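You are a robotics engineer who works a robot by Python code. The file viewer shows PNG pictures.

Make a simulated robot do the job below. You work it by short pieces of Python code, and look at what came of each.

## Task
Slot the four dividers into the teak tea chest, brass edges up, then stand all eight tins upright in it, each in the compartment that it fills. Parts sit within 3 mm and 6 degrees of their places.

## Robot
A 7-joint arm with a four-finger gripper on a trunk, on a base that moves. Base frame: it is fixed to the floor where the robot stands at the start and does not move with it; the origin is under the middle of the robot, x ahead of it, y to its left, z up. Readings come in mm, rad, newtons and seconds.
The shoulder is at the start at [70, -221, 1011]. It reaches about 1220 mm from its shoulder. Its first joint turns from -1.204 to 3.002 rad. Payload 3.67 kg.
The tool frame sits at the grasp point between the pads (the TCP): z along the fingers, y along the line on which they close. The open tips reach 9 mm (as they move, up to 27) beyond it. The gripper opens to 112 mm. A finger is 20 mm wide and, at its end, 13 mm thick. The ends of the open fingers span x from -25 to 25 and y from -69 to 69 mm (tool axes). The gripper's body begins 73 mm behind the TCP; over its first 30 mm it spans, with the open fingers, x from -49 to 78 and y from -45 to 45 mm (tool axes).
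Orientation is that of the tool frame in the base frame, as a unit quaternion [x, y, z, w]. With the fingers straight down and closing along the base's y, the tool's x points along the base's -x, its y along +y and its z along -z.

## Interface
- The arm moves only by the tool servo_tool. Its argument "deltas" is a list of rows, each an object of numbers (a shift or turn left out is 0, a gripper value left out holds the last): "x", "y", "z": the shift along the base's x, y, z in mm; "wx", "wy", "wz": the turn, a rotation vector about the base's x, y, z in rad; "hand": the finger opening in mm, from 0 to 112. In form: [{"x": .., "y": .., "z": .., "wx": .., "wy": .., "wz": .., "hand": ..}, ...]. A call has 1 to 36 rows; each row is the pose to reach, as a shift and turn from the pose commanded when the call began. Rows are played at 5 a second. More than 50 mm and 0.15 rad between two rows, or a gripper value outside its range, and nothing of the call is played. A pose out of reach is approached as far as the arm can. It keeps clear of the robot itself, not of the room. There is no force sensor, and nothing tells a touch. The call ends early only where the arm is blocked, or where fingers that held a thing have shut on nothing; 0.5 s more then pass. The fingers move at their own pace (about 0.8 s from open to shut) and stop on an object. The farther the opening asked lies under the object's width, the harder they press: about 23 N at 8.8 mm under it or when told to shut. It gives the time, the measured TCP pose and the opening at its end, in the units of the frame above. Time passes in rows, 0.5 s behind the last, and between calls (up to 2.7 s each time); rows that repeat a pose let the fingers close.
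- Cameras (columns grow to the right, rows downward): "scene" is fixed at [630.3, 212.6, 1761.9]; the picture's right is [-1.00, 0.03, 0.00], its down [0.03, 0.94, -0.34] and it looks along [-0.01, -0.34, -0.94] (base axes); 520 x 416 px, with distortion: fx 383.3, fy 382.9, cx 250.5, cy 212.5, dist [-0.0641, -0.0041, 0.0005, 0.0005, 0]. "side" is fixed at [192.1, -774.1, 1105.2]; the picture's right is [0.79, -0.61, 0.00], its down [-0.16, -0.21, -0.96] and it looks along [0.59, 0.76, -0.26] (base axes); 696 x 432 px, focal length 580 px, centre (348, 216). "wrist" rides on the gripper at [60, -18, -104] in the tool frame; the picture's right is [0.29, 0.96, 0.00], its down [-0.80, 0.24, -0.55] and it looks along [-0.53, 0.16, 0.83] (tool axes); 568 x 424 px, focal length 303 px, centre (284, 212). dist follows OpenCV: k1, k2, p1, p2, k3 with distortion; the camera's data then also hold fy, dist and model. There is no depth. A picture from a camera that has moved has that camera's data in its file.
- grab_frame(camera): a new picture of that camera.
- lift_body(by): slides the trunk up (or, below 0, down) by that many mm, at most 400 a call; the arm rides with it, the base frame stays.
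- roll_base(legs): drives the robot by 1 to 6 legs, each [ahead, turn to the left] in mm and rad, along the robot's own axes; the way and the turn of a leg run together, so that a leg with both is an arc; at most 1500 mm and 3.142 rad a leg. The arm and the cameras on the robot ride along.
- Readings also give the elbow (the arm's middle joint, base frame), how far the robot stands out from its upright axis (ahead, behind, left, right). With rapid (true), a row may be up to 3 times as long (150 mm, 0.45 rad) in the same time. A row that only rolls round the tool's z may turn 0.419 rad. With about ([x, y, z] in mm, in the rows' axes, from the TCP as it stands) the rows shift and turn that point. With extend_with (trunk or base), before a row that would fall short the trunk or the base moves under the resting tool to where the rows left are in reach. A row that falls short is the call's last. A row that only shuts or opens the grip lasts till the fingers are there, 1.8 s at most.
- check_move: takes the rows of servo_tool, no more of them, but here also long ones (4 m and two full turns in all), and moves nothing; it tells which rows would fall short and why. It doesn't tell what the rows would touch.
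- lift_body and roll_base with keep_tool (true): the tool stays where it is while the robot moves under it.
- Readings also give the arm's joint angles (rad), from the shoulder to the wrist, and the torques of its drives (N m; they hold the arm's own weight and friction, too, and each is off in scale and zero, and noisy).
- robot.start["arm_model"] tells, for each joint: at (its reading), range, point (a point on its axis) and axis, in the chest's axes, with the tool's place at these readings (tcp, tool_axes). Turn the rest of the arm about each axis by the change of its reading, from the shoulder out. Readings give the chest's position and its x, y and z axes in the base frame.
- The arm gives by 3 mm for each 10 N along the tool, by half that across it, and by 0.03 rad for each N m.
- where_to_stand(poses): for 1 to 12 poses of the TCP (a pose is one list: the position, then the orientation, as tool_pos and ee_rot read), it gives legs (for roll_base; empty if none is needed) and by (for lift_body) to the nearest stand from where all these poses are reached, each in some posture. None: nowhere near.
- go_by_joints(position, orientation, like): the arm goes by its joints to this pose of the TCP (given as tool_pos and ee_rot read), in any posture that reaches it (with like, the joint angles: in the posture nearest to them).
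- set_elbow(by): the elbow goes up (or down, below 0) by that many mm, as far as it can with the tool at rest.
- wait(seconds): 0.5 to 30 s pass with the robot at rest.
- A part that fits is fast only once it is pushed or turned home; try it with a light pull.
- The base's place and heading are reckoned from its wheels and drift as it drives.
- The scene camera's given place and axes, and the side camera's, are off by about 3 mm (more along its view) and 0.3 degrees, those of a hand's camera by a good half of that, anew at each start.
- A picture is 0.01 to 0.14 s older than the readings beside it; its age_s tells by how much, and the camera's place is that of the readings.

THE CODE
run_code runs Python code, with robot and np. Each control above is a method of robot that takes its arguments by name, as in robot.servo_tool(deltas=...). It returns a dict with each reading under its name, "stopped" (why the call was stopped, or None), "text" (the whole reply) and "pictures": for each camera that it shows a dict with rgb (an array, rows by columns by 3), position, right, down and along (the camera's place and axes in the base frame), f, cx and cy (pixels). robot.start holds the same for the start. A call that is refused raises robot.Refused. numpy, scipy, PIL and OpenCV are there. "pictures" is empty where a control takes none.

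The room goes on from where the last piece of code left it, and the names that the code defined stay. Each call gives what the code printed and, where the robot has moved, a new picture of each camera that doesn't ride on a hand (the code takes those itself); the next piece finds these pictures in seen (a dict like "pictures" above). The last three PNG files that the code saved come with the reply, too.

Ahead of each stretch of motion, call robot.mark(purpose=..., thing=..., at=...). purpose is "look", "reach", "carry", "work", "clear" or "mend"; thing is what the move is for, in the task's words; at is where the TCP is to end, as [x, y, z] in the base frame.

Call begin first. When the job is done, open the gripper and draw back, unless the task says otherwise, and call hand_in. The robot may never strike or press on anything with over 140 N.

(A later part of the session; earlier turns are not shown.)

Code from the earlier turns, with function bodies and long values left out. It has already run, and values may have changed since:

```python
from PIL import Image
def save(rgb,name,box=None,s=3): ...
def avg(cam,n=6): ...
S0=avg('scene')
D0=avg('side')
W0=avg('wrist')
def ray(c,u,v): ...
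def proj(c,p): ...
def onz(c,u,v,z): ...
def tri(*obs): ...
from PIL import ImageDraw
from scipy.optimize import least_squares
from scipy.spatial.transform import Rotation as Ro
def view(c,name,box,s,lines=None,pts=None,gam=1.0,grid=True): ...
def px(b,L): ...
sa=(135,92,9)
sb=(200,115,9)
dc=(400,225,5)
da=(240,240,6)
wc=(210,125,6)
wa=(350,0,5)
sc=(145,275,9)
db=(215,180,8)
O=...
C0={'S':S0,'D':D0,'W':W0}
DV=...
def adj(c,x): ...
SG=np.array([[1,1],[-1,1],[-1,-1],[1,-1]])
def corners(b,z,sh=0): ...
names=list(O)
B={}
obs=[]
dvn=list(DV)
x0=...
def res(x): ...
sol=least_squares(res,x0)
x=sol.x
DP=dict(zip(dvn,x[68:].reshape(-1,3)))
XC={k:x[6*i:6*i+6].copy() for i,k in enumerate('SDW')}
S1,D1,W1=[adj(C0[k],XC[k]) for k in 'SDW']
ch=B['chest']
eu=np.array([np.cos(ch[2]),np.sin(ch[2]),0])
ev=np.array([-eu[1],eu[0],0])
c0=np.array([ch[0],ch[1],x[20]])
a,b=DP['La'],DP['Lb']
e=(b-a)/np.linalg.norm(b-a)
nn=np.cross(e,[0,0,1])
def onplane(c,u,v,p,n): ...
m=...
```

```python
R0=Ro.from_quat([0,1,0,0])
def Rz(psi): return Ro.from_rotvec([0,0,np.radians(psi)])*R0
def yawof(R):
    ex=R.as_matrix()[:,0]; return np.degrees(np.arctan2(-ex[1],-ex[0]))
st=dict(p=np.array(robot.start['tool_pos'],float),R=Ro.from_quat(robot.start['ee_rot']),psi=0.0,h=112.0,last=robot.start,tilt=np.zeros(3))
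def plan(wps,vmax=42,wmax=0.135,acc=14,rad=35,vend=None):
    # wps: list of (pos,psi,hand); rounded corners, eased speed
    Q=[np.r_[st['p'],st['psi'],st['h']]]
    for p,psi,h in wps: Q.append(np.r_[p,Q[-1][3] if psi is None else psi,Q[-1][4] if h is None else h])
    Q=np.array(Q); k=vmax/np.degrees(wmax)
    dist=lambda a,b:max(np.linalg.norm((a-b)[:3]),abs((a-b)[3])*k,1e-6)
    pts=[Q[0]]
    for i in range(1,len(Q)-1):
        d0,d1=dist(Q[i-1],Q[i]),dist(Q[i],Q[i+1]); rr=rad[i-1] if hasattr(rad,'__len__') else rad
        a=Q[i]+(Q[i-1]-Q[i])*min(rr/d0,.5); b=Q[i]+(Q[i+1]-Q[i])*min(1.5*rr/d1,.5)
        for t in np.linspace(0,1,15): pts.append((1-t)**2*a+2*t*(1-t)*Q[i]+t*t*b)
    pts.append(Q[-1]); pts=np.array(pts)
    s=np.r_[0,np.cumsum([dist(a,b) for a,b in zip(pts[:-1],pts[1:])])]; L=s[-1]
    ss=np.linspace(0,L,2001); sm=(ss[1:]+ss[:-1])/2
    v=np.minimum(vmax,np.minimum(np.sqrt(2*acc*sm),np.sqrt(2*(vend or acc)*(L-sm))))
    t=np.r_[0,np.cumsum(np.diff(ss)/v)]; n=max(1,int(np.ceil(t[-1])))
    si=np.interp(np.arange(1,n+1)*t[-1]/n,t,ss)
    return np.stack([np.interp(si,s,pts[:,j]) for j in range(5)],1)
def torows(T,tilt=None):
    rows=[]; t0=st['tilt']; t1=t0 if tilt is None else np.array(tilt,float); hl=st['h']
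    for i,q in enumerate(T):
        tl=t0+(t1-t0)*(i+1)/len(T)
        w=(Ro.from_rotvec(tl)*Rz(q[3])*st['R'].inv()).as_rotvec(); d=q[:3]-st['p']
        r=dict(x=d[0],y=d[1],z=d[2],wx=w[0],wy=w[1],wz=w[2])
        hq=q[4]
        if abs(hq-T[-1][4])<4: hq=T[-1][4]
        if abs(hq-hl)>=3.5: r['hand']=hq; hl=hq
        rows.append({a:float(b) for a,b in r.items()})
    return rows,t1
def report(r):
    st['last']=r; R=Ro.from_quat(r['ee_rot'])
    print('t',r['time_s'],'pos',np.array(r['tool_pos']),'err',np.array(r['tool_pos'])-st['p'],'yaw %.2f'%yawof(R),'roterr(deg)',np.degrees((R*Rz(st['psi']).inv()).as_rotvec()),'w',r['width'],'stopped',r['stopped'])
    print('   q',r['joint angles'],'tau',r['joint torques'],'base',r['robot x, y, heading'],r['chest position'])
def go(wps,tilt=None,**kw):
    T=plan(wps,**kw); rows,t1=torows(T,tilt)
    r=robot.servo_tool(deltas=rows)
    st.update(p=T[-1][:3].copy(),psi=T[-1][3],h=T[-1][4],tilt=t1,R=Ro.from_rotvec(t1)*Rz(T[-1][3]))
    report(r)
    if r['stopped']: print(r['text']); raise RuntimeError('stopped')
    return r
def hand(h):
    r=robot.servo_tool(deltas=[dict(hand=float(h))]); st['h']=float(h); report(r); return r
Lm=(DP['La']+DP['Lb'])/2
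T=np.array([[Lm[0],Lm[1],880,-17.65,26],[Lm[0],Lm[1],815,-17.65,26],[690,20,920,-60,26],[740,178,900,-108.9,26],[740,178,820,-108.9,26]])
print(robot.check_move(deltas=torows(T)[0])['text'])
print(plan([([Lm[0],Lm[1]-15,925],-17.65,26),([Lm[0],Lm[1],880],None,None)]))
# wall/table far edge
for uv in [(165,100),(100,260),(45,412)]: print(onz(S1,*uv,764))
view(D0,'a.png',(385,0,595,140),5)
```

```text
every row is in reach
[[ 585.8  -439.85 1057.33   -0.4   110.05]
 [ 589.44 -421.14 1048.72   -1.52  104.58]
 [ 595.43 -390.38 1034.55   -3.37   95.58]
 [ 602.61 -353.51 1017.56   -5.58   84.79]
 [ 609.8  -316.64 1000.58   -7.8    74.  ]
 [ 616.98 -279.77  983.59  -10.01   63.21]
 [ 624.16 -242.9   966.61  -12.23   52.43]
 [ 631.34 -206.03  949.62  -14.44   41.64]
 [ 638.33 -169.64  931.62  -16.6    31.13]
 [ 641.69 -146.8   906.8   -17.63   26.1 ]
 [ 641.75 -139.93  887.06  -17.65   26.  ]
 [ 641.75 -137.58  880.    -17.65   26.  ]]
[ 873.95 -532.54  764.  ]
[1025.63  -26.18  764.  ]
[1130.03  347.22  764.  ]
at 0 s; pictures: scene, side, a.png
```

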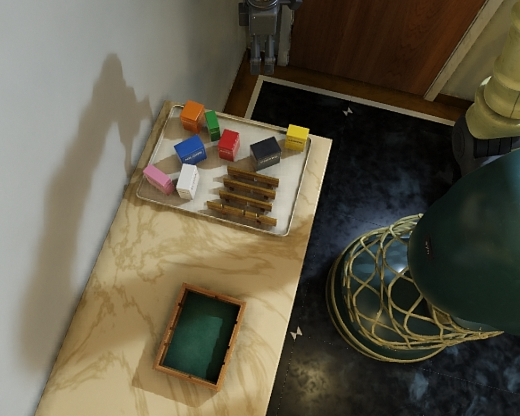

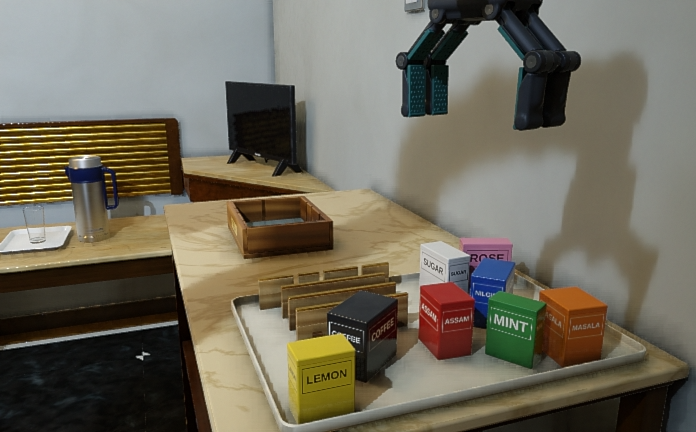

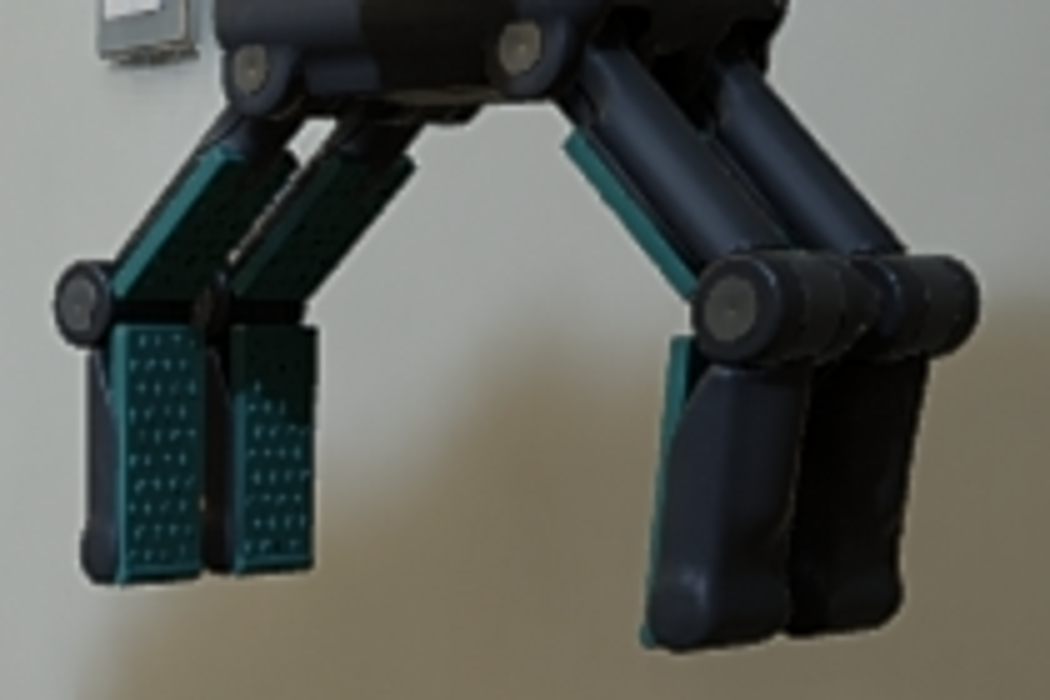

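```python
for uv in px((385,0,5),[(250,67),(517,47),(80,303),(732,307),(118,583),(645,645)]): print(onplane(D1,*uv,np.array([558,0,0.]),np.array([1.,0,0]))-st['p'])
robot.mark(purpose='reach',thing='long divider',at=[float(Lm[0]),float(Lm[1]),815.])
r=go([([Lm[0],Lm[1]-10,930],-17.65,26),([Lm[0],Lm[1],890],None,None)])
WS=[]
def snap(n=4):
    c=avg('wrist',n); c['tp']=np.array(st['last']['tool_pos']); c['tR']=Ro.from_quat(st['last']['ee_rot']); c['cmd']=(st['p'].copy(),st['R']); WS.append(c); return c
W0['tp']=np.array(robot.start['tool_pos']);W0['tR']=Ro.from_quat(robot.start['ee_rot']);WS.append(W0)
w=snap()
for c in WS:
    Ri=c['tR'].inv(); print(Ri.apply(c['position']-c['tp']),*[np.round(Ri.apply(c[k])*1000,1) for k in('right','down','along')])
print(r['ee_rot'])
view(w,'a.png',(0,0,568,424),2,pts=list(DP.values()))
```

```text
[-26.5   29.7   79.69]
[-26.5  -25.76  79.44]
[-26.5   69.69  41.95]
[-26.5  -67.39  41.85]
[-26.5   57.92  -6.76]
[-26.5  -56.81  -7.19]
t 3.0 pos [ 639.6 -135.6  891.1] err [-2.15  1.98  1.1 ] yaw -17.36 roterr(deg) [0.   0.   0.29] w 26.2 stopped None
   q [2.726, -0.215, 0.031, 2.044, 0.288, -0.689, 0.195] tau [30.37, 8.12, -4.08, -11.4, -0.12, -0.01, 0.08] base [-2.0, -0.2, 0.0] [-0.5, -1.4, 1010.6]
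[  59.7   -17.01 -104.87] [289.5 957.1  -2.6] [-796.5  239.3 -555.3] [-531.   162.9  831.6]
[  58.32  -18.55 -103.3 ] [287.5 957.7  -0.2] [-797.1  239.2 -554.3] [-530.9  159.5  832.3]
[0.151, 0.989, 0.0, 0.0]
at 3 s; pictures: scene, side, a.png
```

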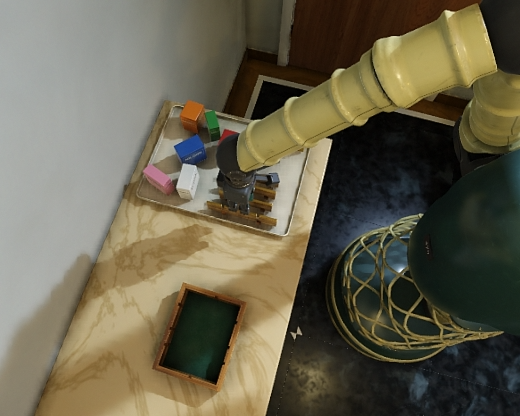

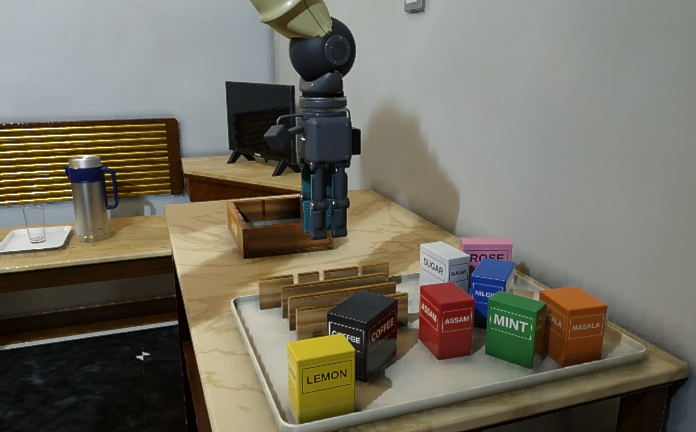

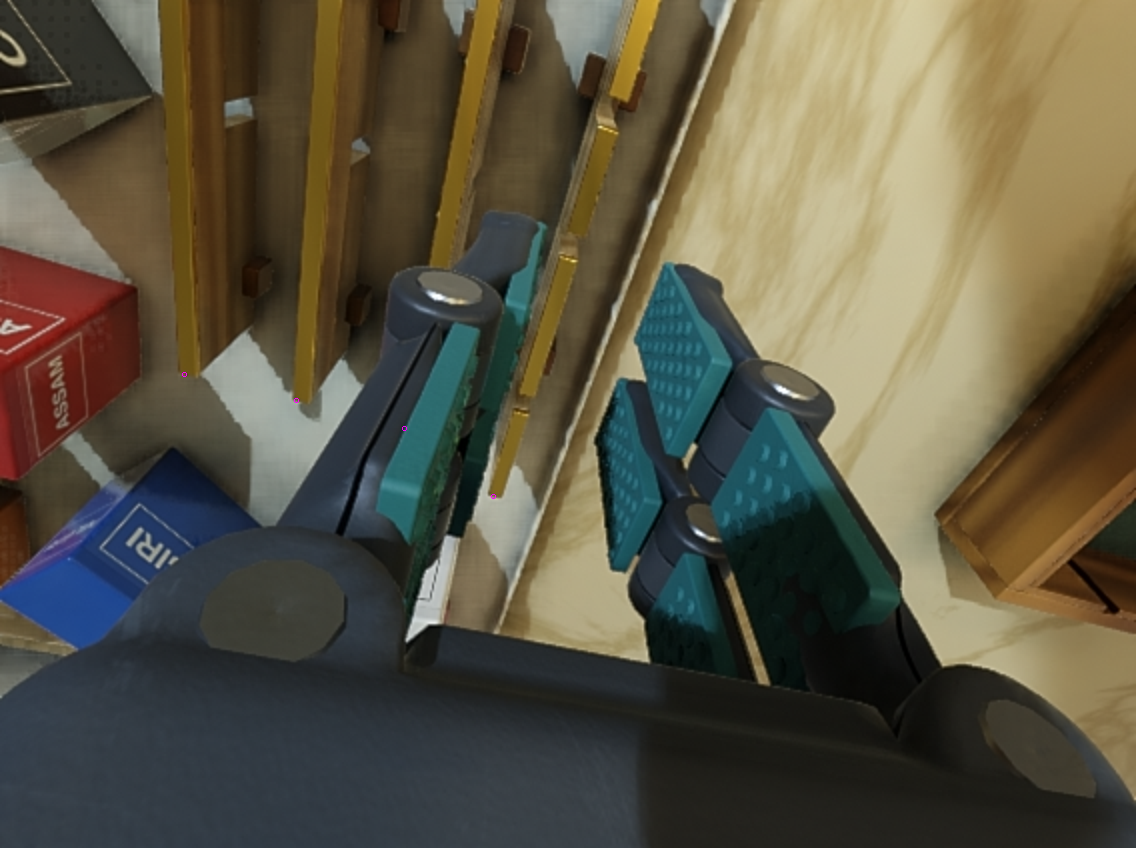

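```python
W0['cmd']=(np.array(robot.start['tool_pos'],float),Ro.from_quat(robot.start['ee_rot']))
for c in WS:
    Ri=c['cmd'][1].inv(); print(c['position'],Ri.apply(c['position']-c['cmd'][0]),*[np.round(Ri.apply(c[k])*1000,1) for k in('right','down','along')])
print(r['pictures'].keys())
if 'wrist' in r['pictures']: print(r['pictures']['wrist']['position'],r['pictures']['wrist']['right']*1000)
for i in range(3):
    g=robot.grab_frame(camera='wrist'); print(g['pictures']['wrist']['position'],g['pictures']['wrist']['right']*1000,g['text'])
AM=robot.start['arm_model']
def fk(r):
    q=np.array(r['joint angles'])-AM['at']; p=np.array(AM['tcp']); R=np.array(AM['tool_axes']).T
    for i in range(6,-1,-1):
        a=np.array(AM['axis'][i]);a=a/np.linalg.norm(a); M=Ro.from_rotvec(a*q[i]).as_matrix(); o=np.array(AM['point'][i])
        p=o+M@(p-o); R=M@R
    A=np.array(r['chest axes']).T
    return np.array(r['chest position'])+A@p,Ro.from_matrix(A@R)
for rr,c in zip([robot.start,r],WS):
    p,R=fk(rr); print(p,yawof(R),R.inv().apply(c['position']-p))
print(r['text'])
view(w,'a.png',(200,0,400,290),4)
view(w,'b.png',(60,0,260,230),5)
d=avg('side'); view(adj(d,XC['D']),'c.png',(250,100,400,320),5,pts=[r['tool_pos']])
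```

```text
[ 524.8 -463.3 1165.3] [  59.7   -17.01 -104.87] [289.5 957.1  -2.6] [-796.5  239.3 -555.3] [-531.   162.9  831.6]
[ 578.4 -135.9  994.4] [  60.88  -17.61 -104.4 ] [292.3 956.3  -0.2] [-795.9  243.2 -554.3] [-530.1  162.2  832.3]
dict_keys([])
[ 578.4 -135.9  994.4] [ 11.4 999.9   0.2] taken
[ 578.4 -135.9  994.4] [ 11.4 999.9   0.2] taken
[ 578.4 -135.9  994.4] [ 11.4 999.9   0.2] taken
[ 582.73 -446.52 1061.13] -0.06169010247708779 [  57.75  -16.85 -104.25]
[ 639.17 -137.17  890.85] -17.362789356141448 [  58.32  -17.13 -103.55]
time_s: 3.0
tool_pos: [639.6, -135.6, 891.1]
ee_rot: [0.151, 0.989, 0.0, 0.0]
width: 26.2
joint angles: [2.726, -0.215, 0.031, 2.044, 0.288, -0.689, 0.195]
joint torques: [30.37, 8.12, -4.08, -11.4, -0.12, -0.01, 0.08]
elbow: [309.1, -109.1, 1459.0]
joints allow a turn about the tool's z of: [0.175, -4.363]
trunk travel left (down, up): [-459.0, 381.0]
robot x, y, heading: [-2.0, -0.2, 0.0]
stands out: [700.0, 280.0, 300.0, 301.0]
chest position: [-0.5, -1.4, 1010.6]
chest axes: [[1.0, 0.0001, 0.0], [-0.0001, 1.0, 0.0002], [0.0, -0.0002, 1.0]]
at 3 s; pictures: a.png, b.png, c.png
```

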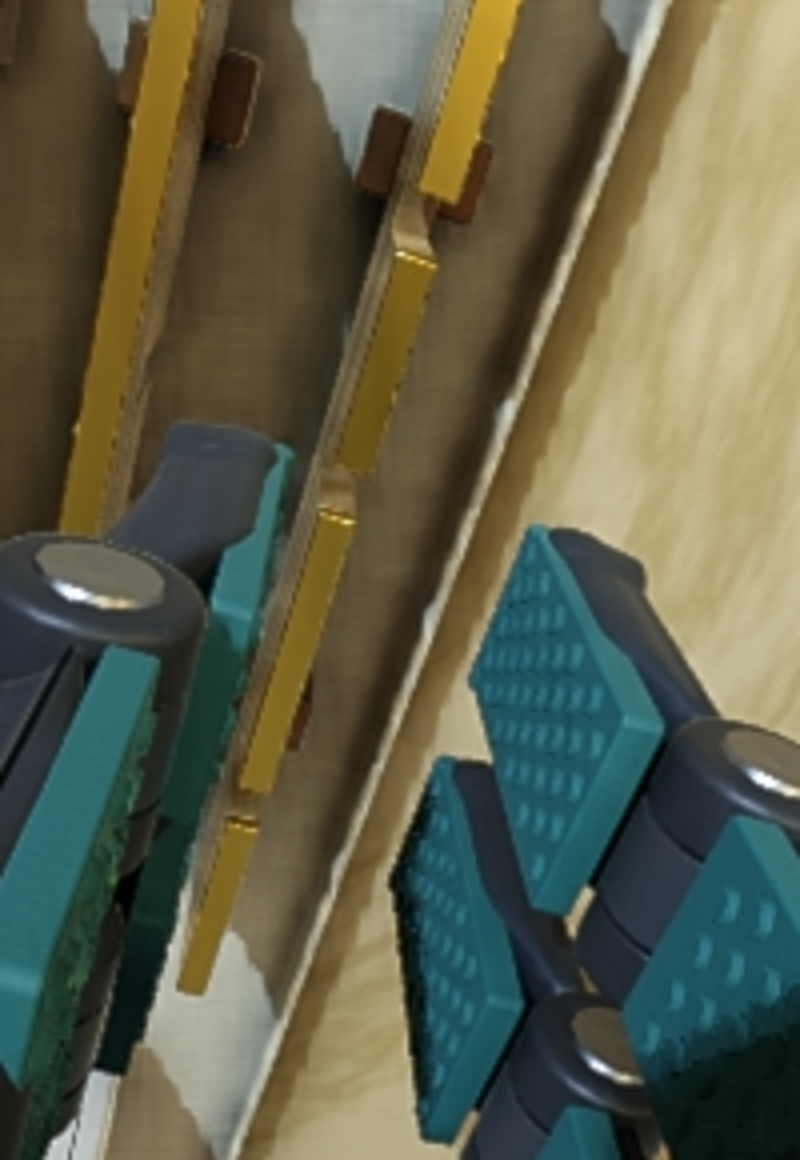

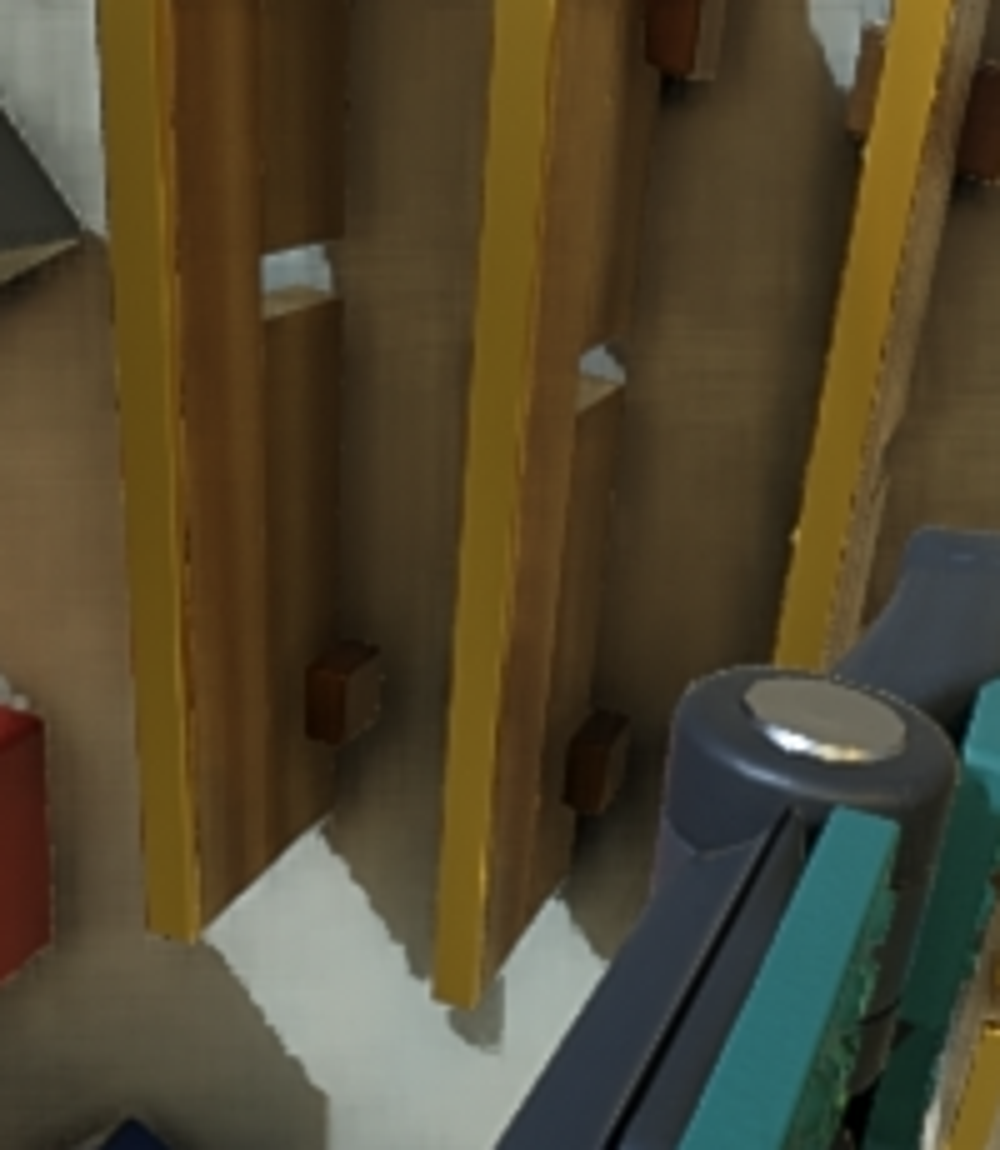

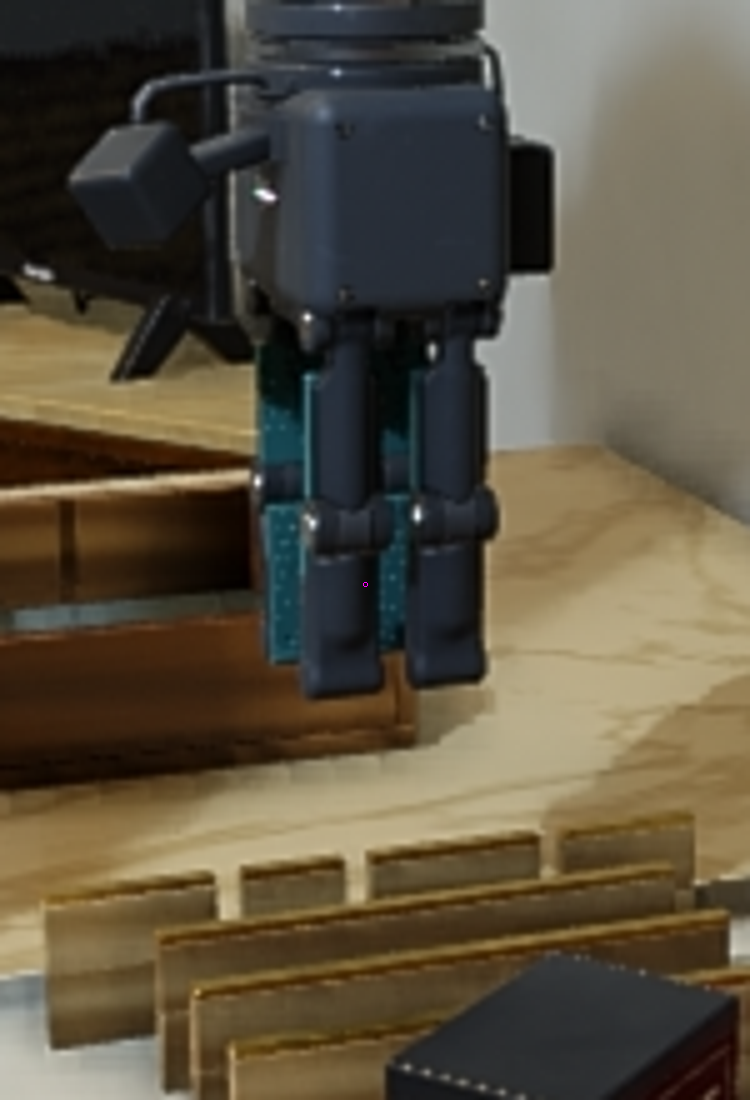

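```python
def camR(c): 
    return Ro.from_matrix(np.array([c['right'],c['down'],c['along']]).T)
def sethe():
    global HER,HEp
    HER=Ro.concatenate([c['tR'].inv()*camR(c) for c in WS]).mean()
    HEp=np.mean([(camR(c)*HER.inv()).inv().apply(c['position']-c['tp']) for c in WS]+[[60,-18,-104]]*3,0)
sethe(); print(HEp,HER.as_matrix().T*1000)
def toolof(c):
    R=camR(c)*HER.inv(); return c['position']-R.apply(HEp),R
def wadj(c,x):
    p,R=toolof(c); return adj(c,np.r_[R.apply(x[:3]),R.apply(x[3:])])
def wtool(x):
    M=HER.as_matrix(); return adj(dict(position=HEp,right=M[:,0],down=M[:,1],along=M[:,2],f=W0['f'],cx=284.,cy=212.),x)
# generic bundle
PAR={'S':XC['S'].copy(),'D':XC['D'].copy(),'W':np.zeros(6),'zt':np.array([837.,767,0.8]),'zc':np.array([818.,763.7]),'dv':np.array([811.5,4.5,194.,148.,6.5]),'nl':np.array([-44,-6.6,52.2]),'ns':np.array([-7.5,790.]),'tip':np.array([9.,26.,0.,25.])}
for n in names: PAR[n]=B[n].copy()
for k in ['s1','s2','s3','L']: PAR[k]=np.r_[((DP[k+'a']+DP[k+'b'])/2)[:2],np.radians(-17.65)]
def dpt(P,k,s,n,z):
    x,y,t=P[k]; return np.array([x+s*np.cos(t)-n*np.sin(t),y+s*np.sin(t)+n*np.cos(t),z])
OB=[] # (cam, fn(P)->point or (a,b) line, uv, sigma)
for i,c,lv,j,uv in obs:
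    n=names[i]
    OB.append((0 if c=='W' else c,(lambda P,n=n,lv=lv,j=j: corners(P[n],P['zc' if n=='chest' else 'zt'][lv],P['zt'][2]*lv*(n!='chest'))[j]),uv,0.45,n))
for k in dvn:
    for c,p in DV[k]:
        OB.append((0 if c=='W' else c,(lambda P,k=k: dpt(P,k[:-1],(1 if k[-1]=='b' else -1)*P['dv'][2 if k[0]=='L' else 3]/2,0,P['dv'][0])),p[0],0.6,k))
b1=(200,0,4);b2=(60,0,5)
L=px(b1,[(420,192),(457,204),(396,251),(437,263),(342,462),(373,473),(319,510),(355,521),(241,787),(270,794),(228,819),(257,825),(178,990),(203,995)])
for i,uv in enumerate(L):
    OB.append((1,(lambda P,i=i: dpt(P,'L',P['dv'][2]/2 if i>=12 else P['nl'][i//4]+((i//2)%2-.5)*P['dv'][4],(i%2-.5)*P['dv'][1],P['dv'][0])),uv,0.5,'Ln'))
for i,uv in enumerate(px(da,[(322,215),(349,206),(474,195),(502,188),(708,163),(731,156)])):
    OB.append(('D',(lambda P,i=i: dpt(P,'L',P['nl'][i//2]+(i%2-.5)*P['dv'][4],0,P['dv'][0])),uv,0.5,'LnD'))
for k,LL in dict(s1=[(149,932),(198,941)],s2=[(432,997),(476,1009)]).items():
    for i,uv in enumerate(px(b2,LL)): OB.append((1,(lambda P,k=k,i=i: dpt(P,k,P['dv'][3]/2,(i-.5)*P['dv'][1],P['dv'][0])),uv,0.5,k))
for k,LL in dict(s1=px(b2,[(101,0),(168,0)]),s2=px(b2,[(496,0),(556,0)]),s3=px(b2,[(779,667),(826,667),(895,0),(951,0)]),L=px(b1,[(472,0),(523,0)])).items():
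    for i,uv in enumerate(LL): OB.append((1,(lambda P,k=k,i=i: np.array([dpt(P,k,s,(i%2-.5)*P['dv'][1],P['dv'][0]) for s in(-40,40)])),uv,0.5,k+'line'))
for (sg,top),uv in zip([(-.5,1),(.5,1),(-.5,0),(.5,0)],px(b2,[(261,256),(263,320),(343,238),(341,297)])):
    OB.append((1,(lambda P,sg=sg,top=top: dpt(P,'s1',P['ns'][0]+sg*P['dv'][4],P['dv'][1]/2,P['ns'][1] if top else P['zt'][1])),uv,0.7,'s1n'))
for (xx,sg),uv in zip([(25,1),(5,1),(-5,1),(-25,1),(25,-1)],px(b1,[(532,526),(470,682),(436,758),(390,882),(294,450)])):
    OB.append(('T',(lambda P,xx=xx,sg=sg: np.array([xx,sg*(13.1+P['tip'][2]),P['tip'][1]])),uv,1.2,'tip26'))
for (xx,sg),uv in zip([(25,1),(5,1),(-5,1),(-25,1),(25,-1),(5,-1),(-5,-1),(-25,-1)],px((0,0,2),[(876,350),(825,427),(802,464),(763,522),(304,181),(300,287),(294,333),(293,410)])):
    OB.append(('T',(lambda P,xx=xx,sg=sg: np.array([xx,sg*(56+P['tip'][2]),P['tip'][0]])),uv,1.5,'tip112'))
def getcam(P,c):
    if c in('S','D'): return adj(C0[c],P[c])
    if c=='T': return wtool(P['W'])
    return wadj(WS[c],P['W'])
def bundle(show=True):
    global PAR
    ks=list(PAR); sz=np.cumsum([0]+[len(PAR[k]) for k in ks])
    un=lambda x:{k:x[sz[i]:sz[i+1]] for i,k in enumerate(ks)}
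    cs={o[0] for o in OB}
    def rs(P):
        C={c:getcam(P,c) for c in cs}; out=[]
        for c,fn,uv,sg,nm in OB:
            q=proj(C[c],fn(P))
            if q.ndim==1: out.append((q-uv)/sg)
            else:
                e=q[1]-q[0]; e=e/np.linalg.norm(e); dd=np.array(uv)-q[0]; out.append(np.array([(e[0]*dd[1]-e[1]*dd[0])/sg]))
        return out
    def f(x):
        P=un(x); out=rs(P)
        for k,s in zip('SDW',[1,1,.55]): out+= [P[k][:3]/(2.5*s),P[k][3:]/(0.004*s)]
        return np.concatenate(out)
    sol=least_squares(f,np.concatenate([PAR[k] for k in ks]),loss='soft_l1',x_scale='jac',max_nfev=15)
    PAR=un(sol.x); sd=un(np.sqrt(np.diag(np.linalg.pinv(sol.jac.T@sol.jac))))
    print('rms',np.std(sol.fun),[(o[4],o[0],np.round(e,1)) for o,e in zip(OB,rs(PAR)) if np.abs(e).max()>2.5])
    if show:
        for k in ks:
            m=np.ones(len(PAR[k]))
            if k in'SDW': m[3:]=57.296
            elif k in names or k in('s1','s2','s3','L'): m[2]=57.296
            print(k,PAR[k]*m,'+-',sd[k]*m)
bundle()
for c in WS:
    p,R=toolof(c); print(p,yawof(R),R.as_matrix()[:,2]*57.3)
T=np.array([[Lm[0],Lm[1],815,-17.65,26],[Lm[0],Lm[1],900,-17.65,26],[690,20,920,-60,26],[740,178,900,-108.9,26],[740,178,820,-108.9,26]])
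print(robot.check_move(deltas=torows(T)[0])['text'])
```

```text
[  59.6   -17.91 -104.03] [[ 288.48  957.48   -1.41]
 [-796.81  239.26 -554.84]
 [-530.91  161.18  831.96]]
code10:66: RuntimeWarning: invalid value encountered in sqrt
  PAR=un(sol.x); sd=un(np.sqrt(np.diag(np.linalg.pinv(sol.jac.T@sol.jac))))
rms 0.7034071563862553 [('yellow', 0, array([-0.5, -4. ])), ('Ln', 1, array([-3.4,  0.3]))]
S [-0.49  0.83  0.84  0.18  0.02  0.03] +- [2.   2.03 2.   0.12 0.11 0.09]
D [ 0.85 -0.55 -0.25 -0.01  0.02  0.12] +- [1.21 1.07 1.4  0.07 0.06 0.09]
W [-0.08 -1.3  -0.26  0.02  0.17 -0.07] +- [0.49 0.32 1.19 0.08 0.1  0.08]
zt [836.91 766.87   0.75] +- [1.3  1.36 0.31]
zc [817.64 763.15] +- [1.57 1.64]
dv [810.89   5.69 193.85 148.04   7.5 ] +- [1.29 0.15 0.72 0.49 0.18]
nl [-44.44  -6.86  51.87] +- [0.45 0.42 0.44]
ns [ -8.24 790.19] +- [0.43 1.49]
tip [ 6.   22.79  0.07 25.  ] +- [1.46 1.83 0.35  nan]
orange [ 777.3  -439.64   66.94   57.02   49.95] +- [0.84 0.53 0.41 0.53 0.51]
green [ 719.62 -405.96  104.68   57.52   28.77] +- [0.76 0.48 0.48 0.41 0.61]
blue [ 782.53 -322.42   27.55   72.93   42.33] +- [0.8  0.55 0.37 0.66 0.48]
red [ 673.38 -340.3    70.02   56.77   42.87] +- [0.68 0.44 0.34 0.46 0.38]
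pink [ 867.59 -238.25  142.66   73.05   29.56] +- [0.92 0.71 0.61 0.59 0.87]
white [ 787.35 -229.28   77.32   72.75   36.03] +- [0.81 0.62 0.48 0.81 0.56]
yellow [ 479.43 -358.48  163.29   57.02   36.19] +- [0.66 0.5  0.48 0.45 0.51]
black [ 571.47 -310.06   21.19   72.98   49.69] +- [0.62 0.45 0.26 0.43 0.37]
chest [746.91 175.38  71.15 211.15 163.95] +- [0.99 1.   0.18 1.08 0.66]
s1 [ 607.45 -246.24  -17.67] +- [0.6  0.48 0.23]
s2 [ 618.66 -210.47  -17.54] +- [0.61 0.39 0.17]
s3 [ 630.54 -173.97  -17.  ] +- [0.77 0.37 0.26]
L [ 641.28 -138.15  -17.46] +- [0.64 0.28 0.14]
[ 584.41 -445.39 1061.27] 0.059287113324945406 [  0.01  -0.04 -57.3 ]
[ 640.57 -136.78  890.33] -17.42097979617071 [ -0.04  -0.07 -57.3 ]
every row is in reach
at 3 s; pictures: scene, side
```

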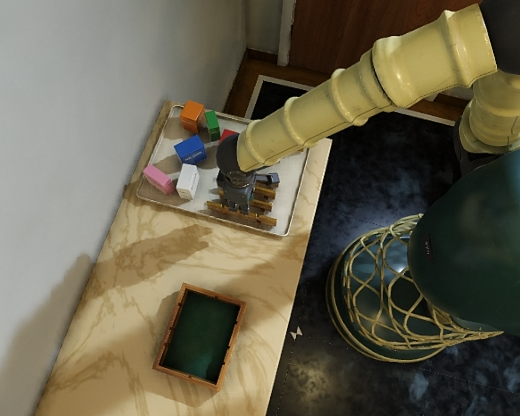

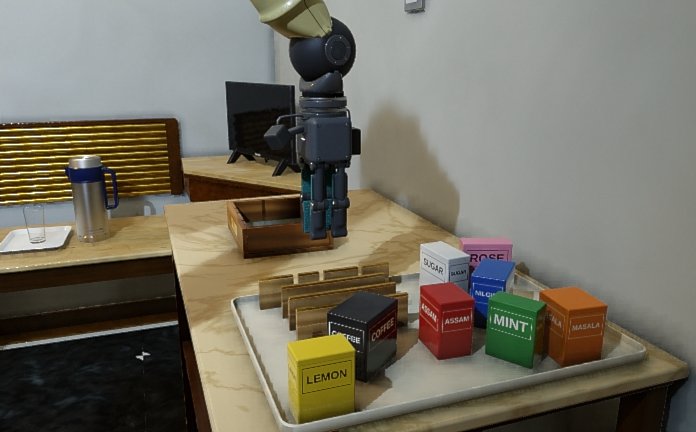

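```python
def off():
    p,R=toolof(WS[-1]); cp,cR=WS[-1]['cmd']; return p-cp,(yawof(R)-yawof(cR)+180)%360-180
def show():
    p,R=toolof(WS[-1]); print('  cam-tool',len(WS)-1,p,'yaw %.2f'%yawof(R),'tilt',R.as_matrix()[:2,2]*57.3,'off',off())
o,oy=off()
tgt=np.r_[PAR['L'][:2],812]
go([(tgt-o,-17.5-oy,None)],vend=8)
w=snap(); show()
view(w,'a.png',(0,0,568,424),2)
hand(0)
w=snap(); show()
view(w,'b.png',(0,0,568,424),2)
```

```text
t 4.4 pos [ 640.5 -138.3  812. ] err [-1.96  0.65  0.33] yaw -17.36 roterr(deg) [0.02 0.11 0.37] w 26.2 stopped None
   q [2.599, -0.202, 0.038, 2.063, 0.3, -0.543, 0.183] tau [34.1, 7.73, -3.13, -10.81, -0.12, -0.17, 0.15] base [-2.0, -0.2, 0.0] [-0.3, -1.3, 1010.6]
  cam-tool 2 [ 642.49 -137.72  812.88] yaw -17.48 tilt [-0.08 -0.11] off (array([0.03, 1.23, 1.21]), np.float64(0.24712128125045751))
t 5.2 pos [ 640.7 -138.7  812. ] err [-1.76  0.25  0.33] yaw -17.83 roterr(deg) [ 0.   0.  -0.1] w 5.9 stopped None
   q [2.597, -0.204, 0.037, 2.063, 0.302, -0.541, 0.187] tau [32.68, 6.34, -4.16, -10.11, -0.09, -0.15, 0.06] base [-2.0, -0.2, 0.0] [-0.3, -1.3, 1010.6]
  cam-tool 3 [ 642.11 -139.65  811.86] yaw -17.84 tilt [-0.01 -0.14] off (array([-0.36, -0.7 ,  0.19]), np.float64(-0.10769463804035695))
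at 5 s; pictures: scene, side, a.png, b.png
```

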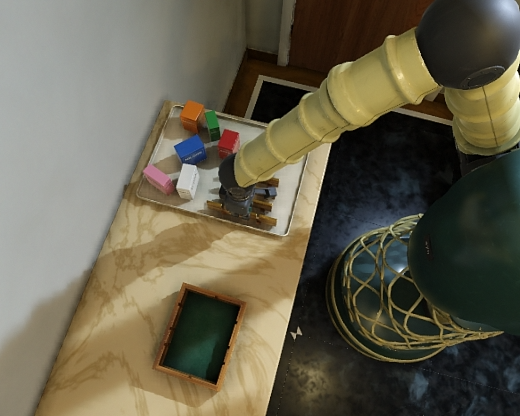

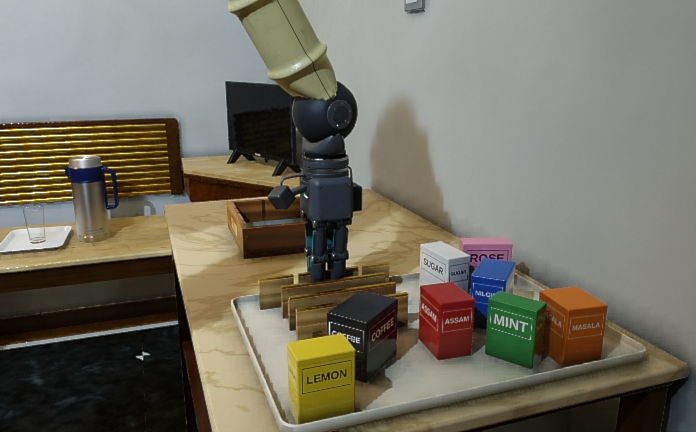

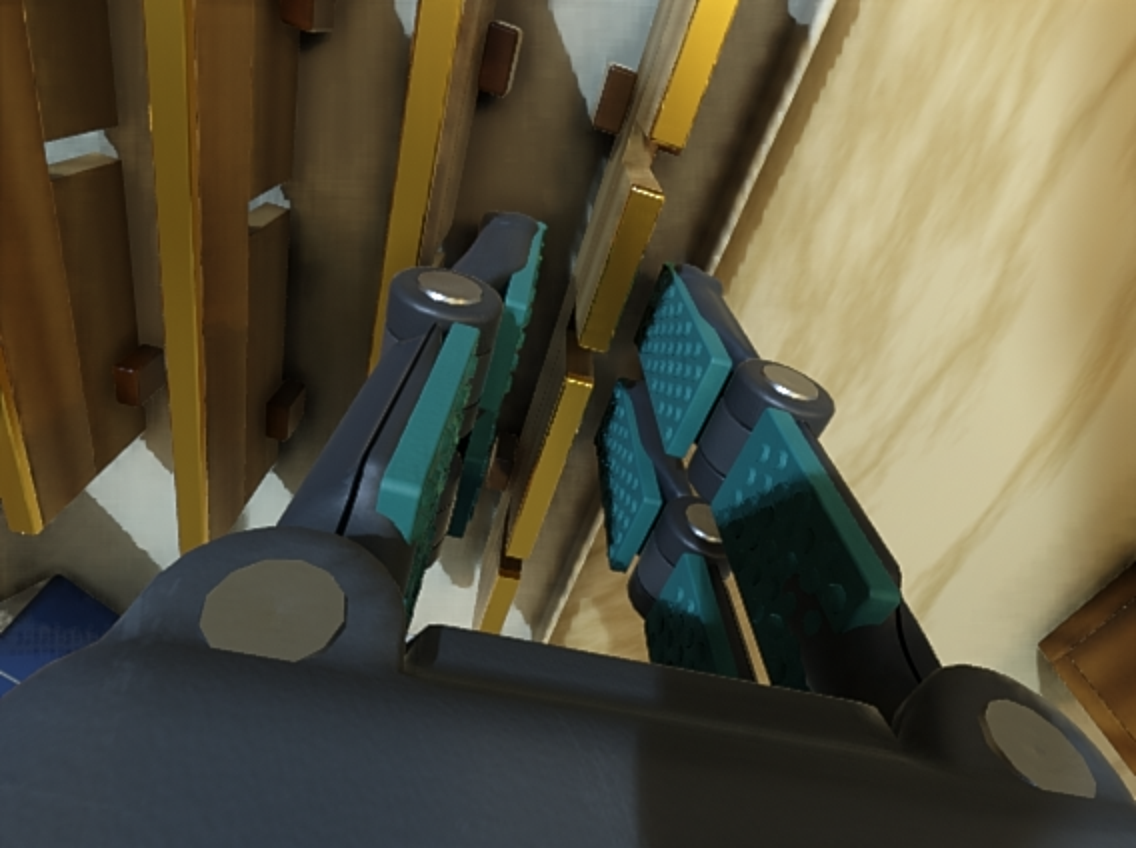

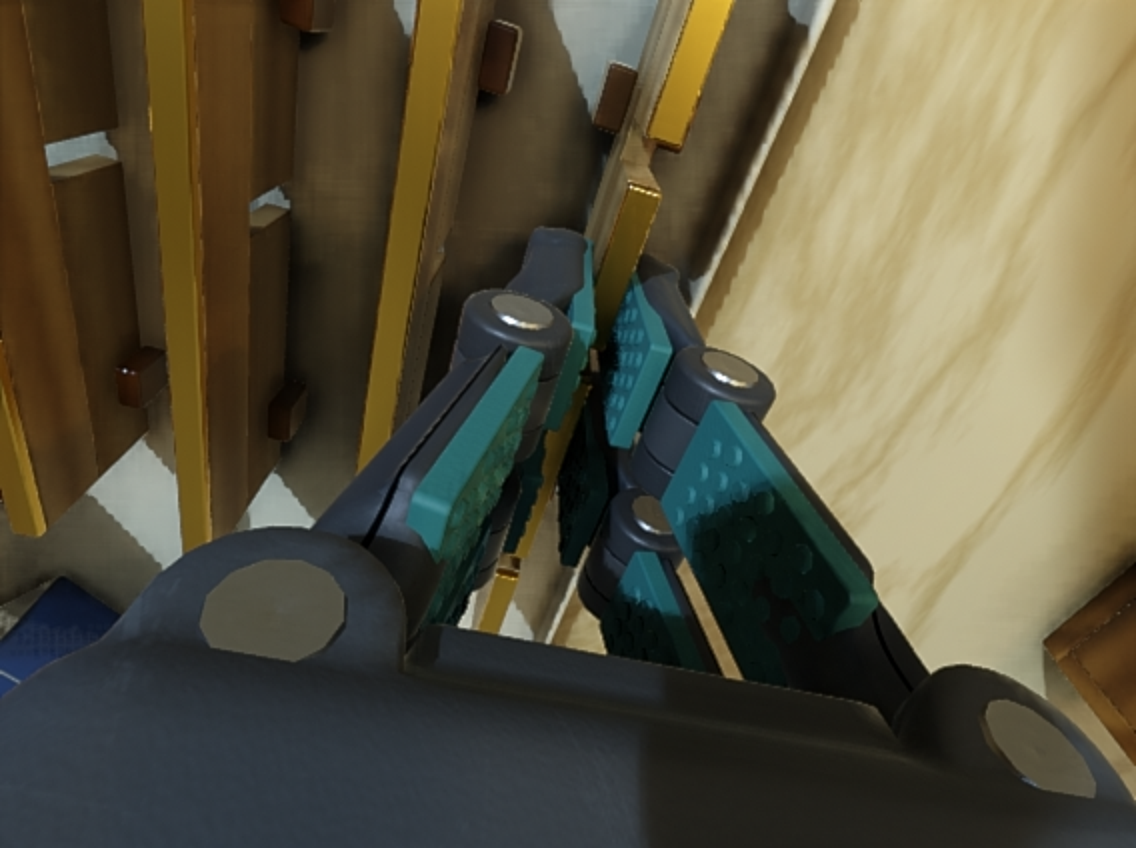

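```python
def cpt(P,u,v,z):
    x,y,t=P['chest'][:3]; return np.array([x+u*np.cos(t)-v*np.sin(t),y+u*np.sin(t)+v*np.cos(t),z])
def snap(n=4):
    c=avg('wrist',n); c['tp']=np.array(st['last']['tool_pos']); c['tR']=Ro.from_quat(st['last']['ee_rot']); c['cmd']=(st['p'].copy(),st['R']); c['fk']=fk(st['last']); c['r']=st['last']; WS.append(c); return c
def show():
    c=WS[-1]; p,R=toolof(c); print('  view',len(WS)-1,'cmd',c['cmd'][0],'%.2f'%st['psi'],'cam-cmd',p-c['cmd'][0],'yaw %.2f'%yawof(R),'tilt',R.as_matrix()[:2,2]*57.3,'| fk-cmd',c['fk'][0]-c['cmd'][0],'yaw %.2f'%yawof(c['fk'][1]))
g=cpt(PAR,0,7.6,900)
robot.mark(purpose='carry',thing='long divider',at=[float(g[0]),float(g[1]),817.])
go([(np.r_[st['p'][:2],915],None,None),(g+[0,0,0],-108.85,None)],rad=40)
w=snap(); show()
view(w,'a.png',(0,0,568,424),2,gam=0.8)
```

```text
t 10.2 pos [711.9  92.5 903.5] err [-27.82 -85.34   3.5 ] yaw -83.84 roterr(deg) [-0.3   0.21 25.01] w 0.1 stopped stopped in row 13: the held thing left the tool; the commanded pose is now the measured one
   q [2.491, -0.093, 0.548, 1.672, -0.335, -0.892, 2.178] tau [37.72, 11.36, 4.74, -13.89, -0.1, -0.21, 0.15] base [-2.0, -0.2, 0.0] [0.2, 0.8, 1009.8]
time_s: 10.2
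tool_pos: [711.9, 92.5, 903.5]
ee_rot: [0.668, 0.744, -0.003, 0.001]
width: 0.1
joint angles: [2.491, -0.093, 0.548, 1.672, -0.335, -0.892, 2.178]
joint torques: [37.72, 11.36, 4.74, -13.89, -0.1, -0.21, 0.15]
elbow: [407.4, -154.5, 1402.2]
joints allow a turn about the tool's z of: [0.698, -5.76]
trunk travel left (down, up): [-459.0, 381.0]
robot x, y, heading: [-2.0, -0.2, 0.0]
stands out: [783.0, 280.0, 300.0, 300.0]
chest position: [0.2, 0.8, 1009.8]
chest axes: [[1.0, -0.0002, -0.0006], [0.0002, 1.0, -0.0003], [0.0006, 0.0003, 1.0]]
stopped in row 13: the held thing left the tool; the commanded pose is now the measured one
Traceback (most recent call last):
  File "code12", line 10, in <module>
    go([(np.r_[st['p'][:2],915],None,None),(g+[0,0,0],-108.85,None)],rad=40)
    ~~^^^^^^^^^^^^^^^^^^^^^^^^^^^^^^^^^^^^^^^^^^^^^^^^^^^^^^^^^^^^^^^^^^^^^^
  File "code7", line 45, in go
    if r['stopped']: print(r['text']); raise RuntimeError('stopped')
                                       ^^^^^^^^^^^^^^^^^^^^^^^^^^^^^
RuntimeError: stopped
at 10 s; pictures: scene, side
```

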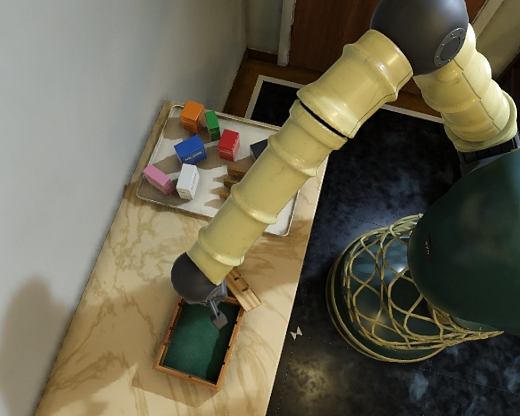

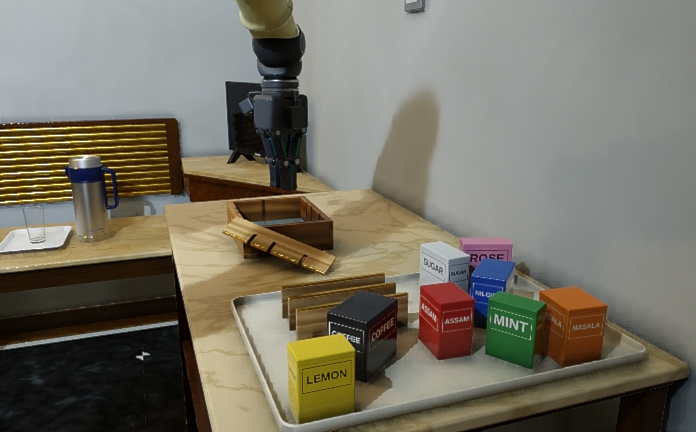

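```python
def resync():
    r=st['last']; R=Ro.from_quat(r['ee_rot']); y=yawof(R); y=st['psi']+(y-st['psi']+180)%360-180
    st.update(p=np.array(r['tool_pos'],float),R=R,psi=y,tilt=(R*Rz(y).inv()).as_rotvec())
resync()
w=snap(); show()
S2=avg('scene');D2=avg('side')
view(w,'a.png',(0,0,568,424),2,gam=0.8)
view(S2,'b.png',(150,240,280,400),7,gam=0.8)
view(D2,'c.png',(210,130,350,290),7,gam=0.8)
```

```text
view 4 cmd [711.9  92.5 903.5] -83.84 cam-cmd [1.01 0.28 0.37] yaw -83.83 tilt [-0.22 -0.1 ] | fk-cmd [ 0.32  1.41 -0.7 ] yaw -83.83
at 10 s; pictures: a.png, b.png, c.png
```

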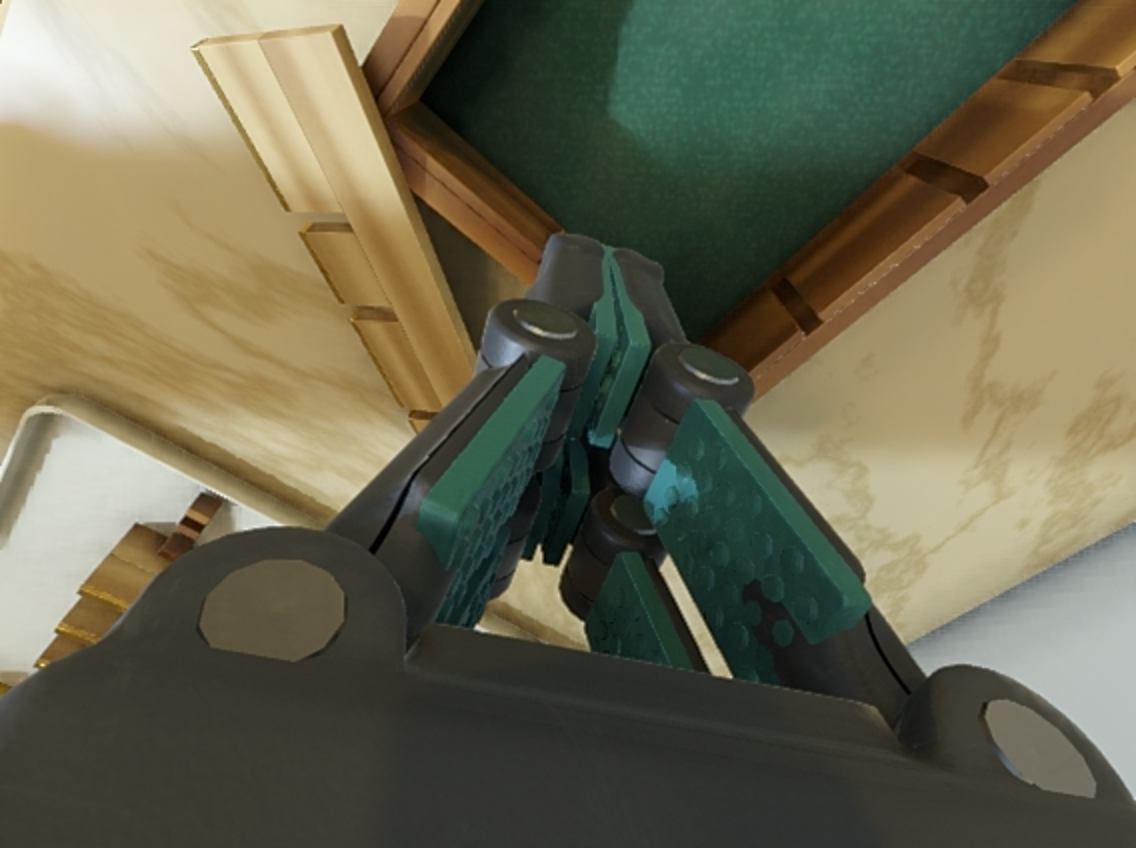

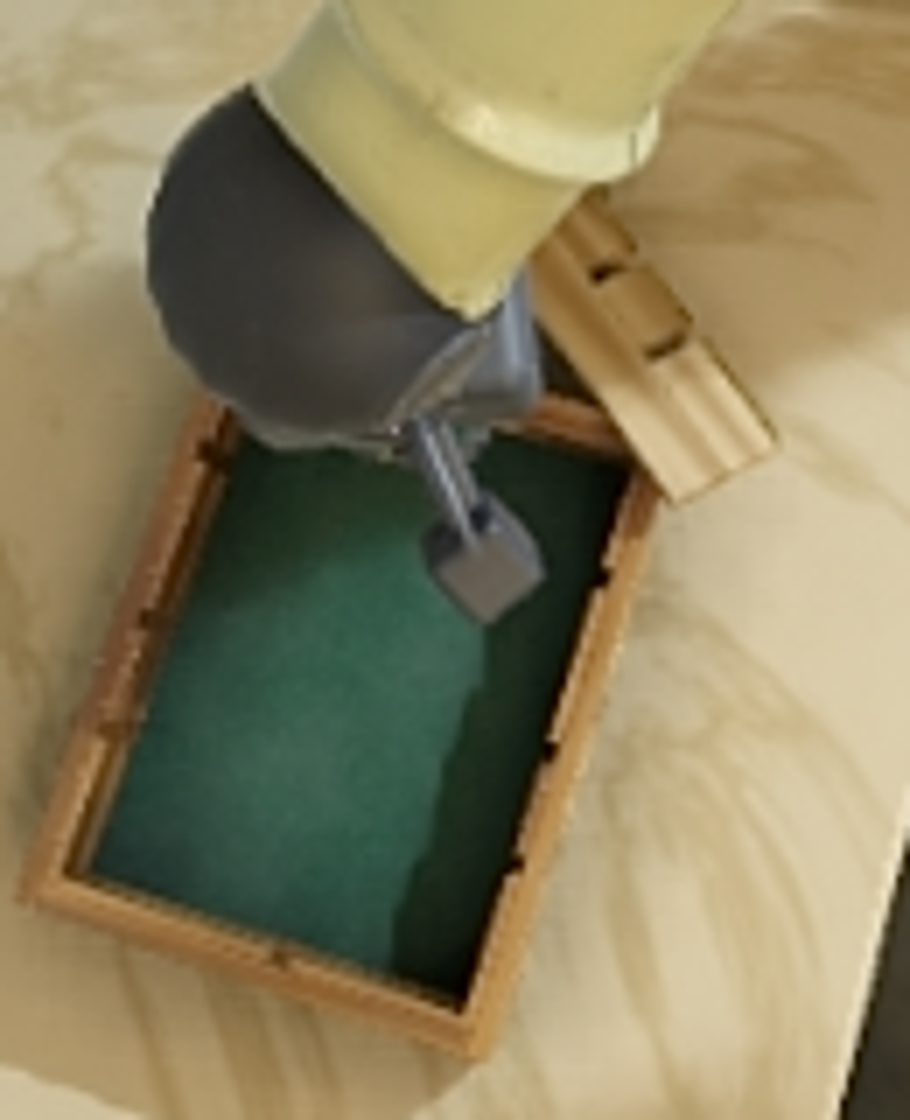

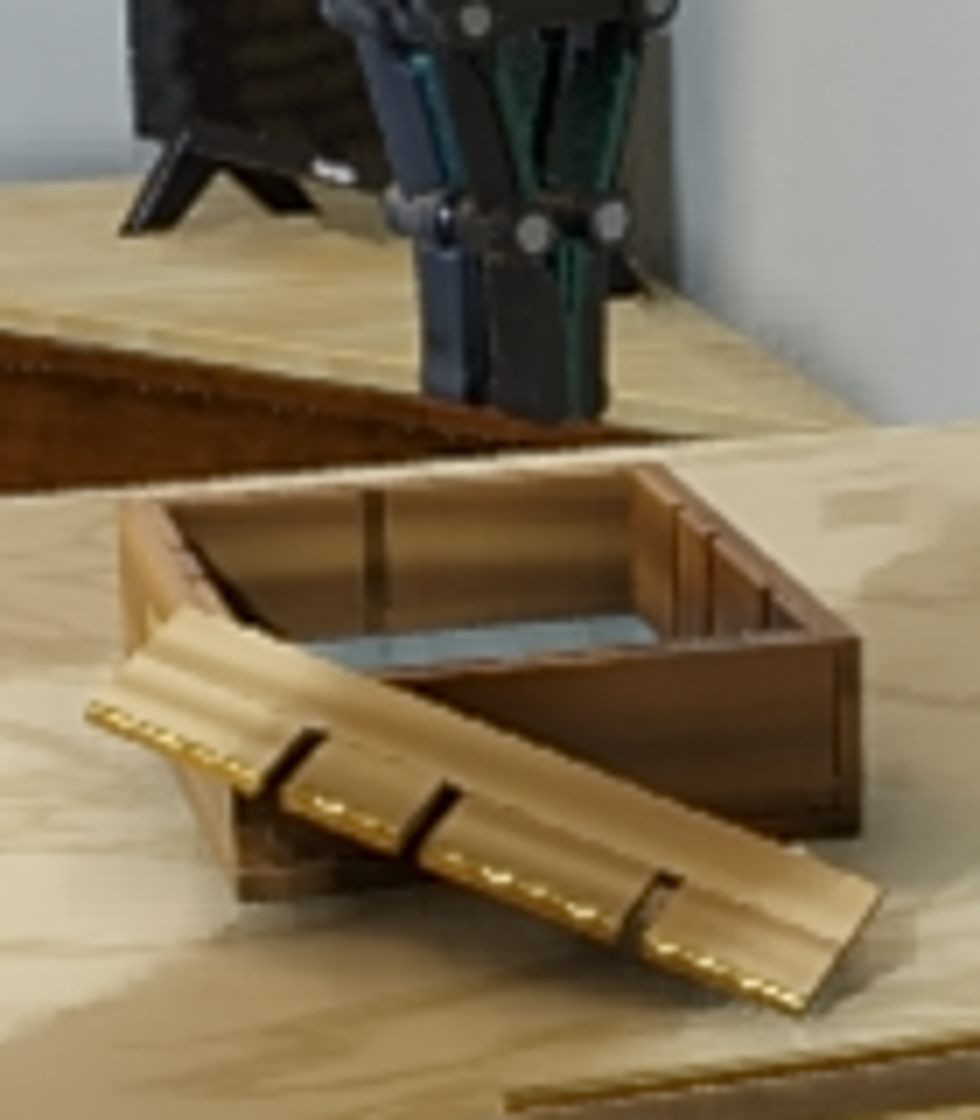

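```python
view(w,'a.png',(85,0,295,225),5,gam=0.9)
view(w,'b.png',(345,0,568,205),5,gam=0.6)
view(w,'c.png',(220,105,390,300),5,gam=0.6)
print(np.abs(seen['side']['rgb'].astype(float)-D2['rgb'])[210:280,215:340].mean(), np.abs(D0['rgb']-D2['rgb'])[195:215,226:330].mean())
```

```text
0.6487936507936507 1.7530448717948721
at 10 s; pictures: a.png, b.png, c.png
```

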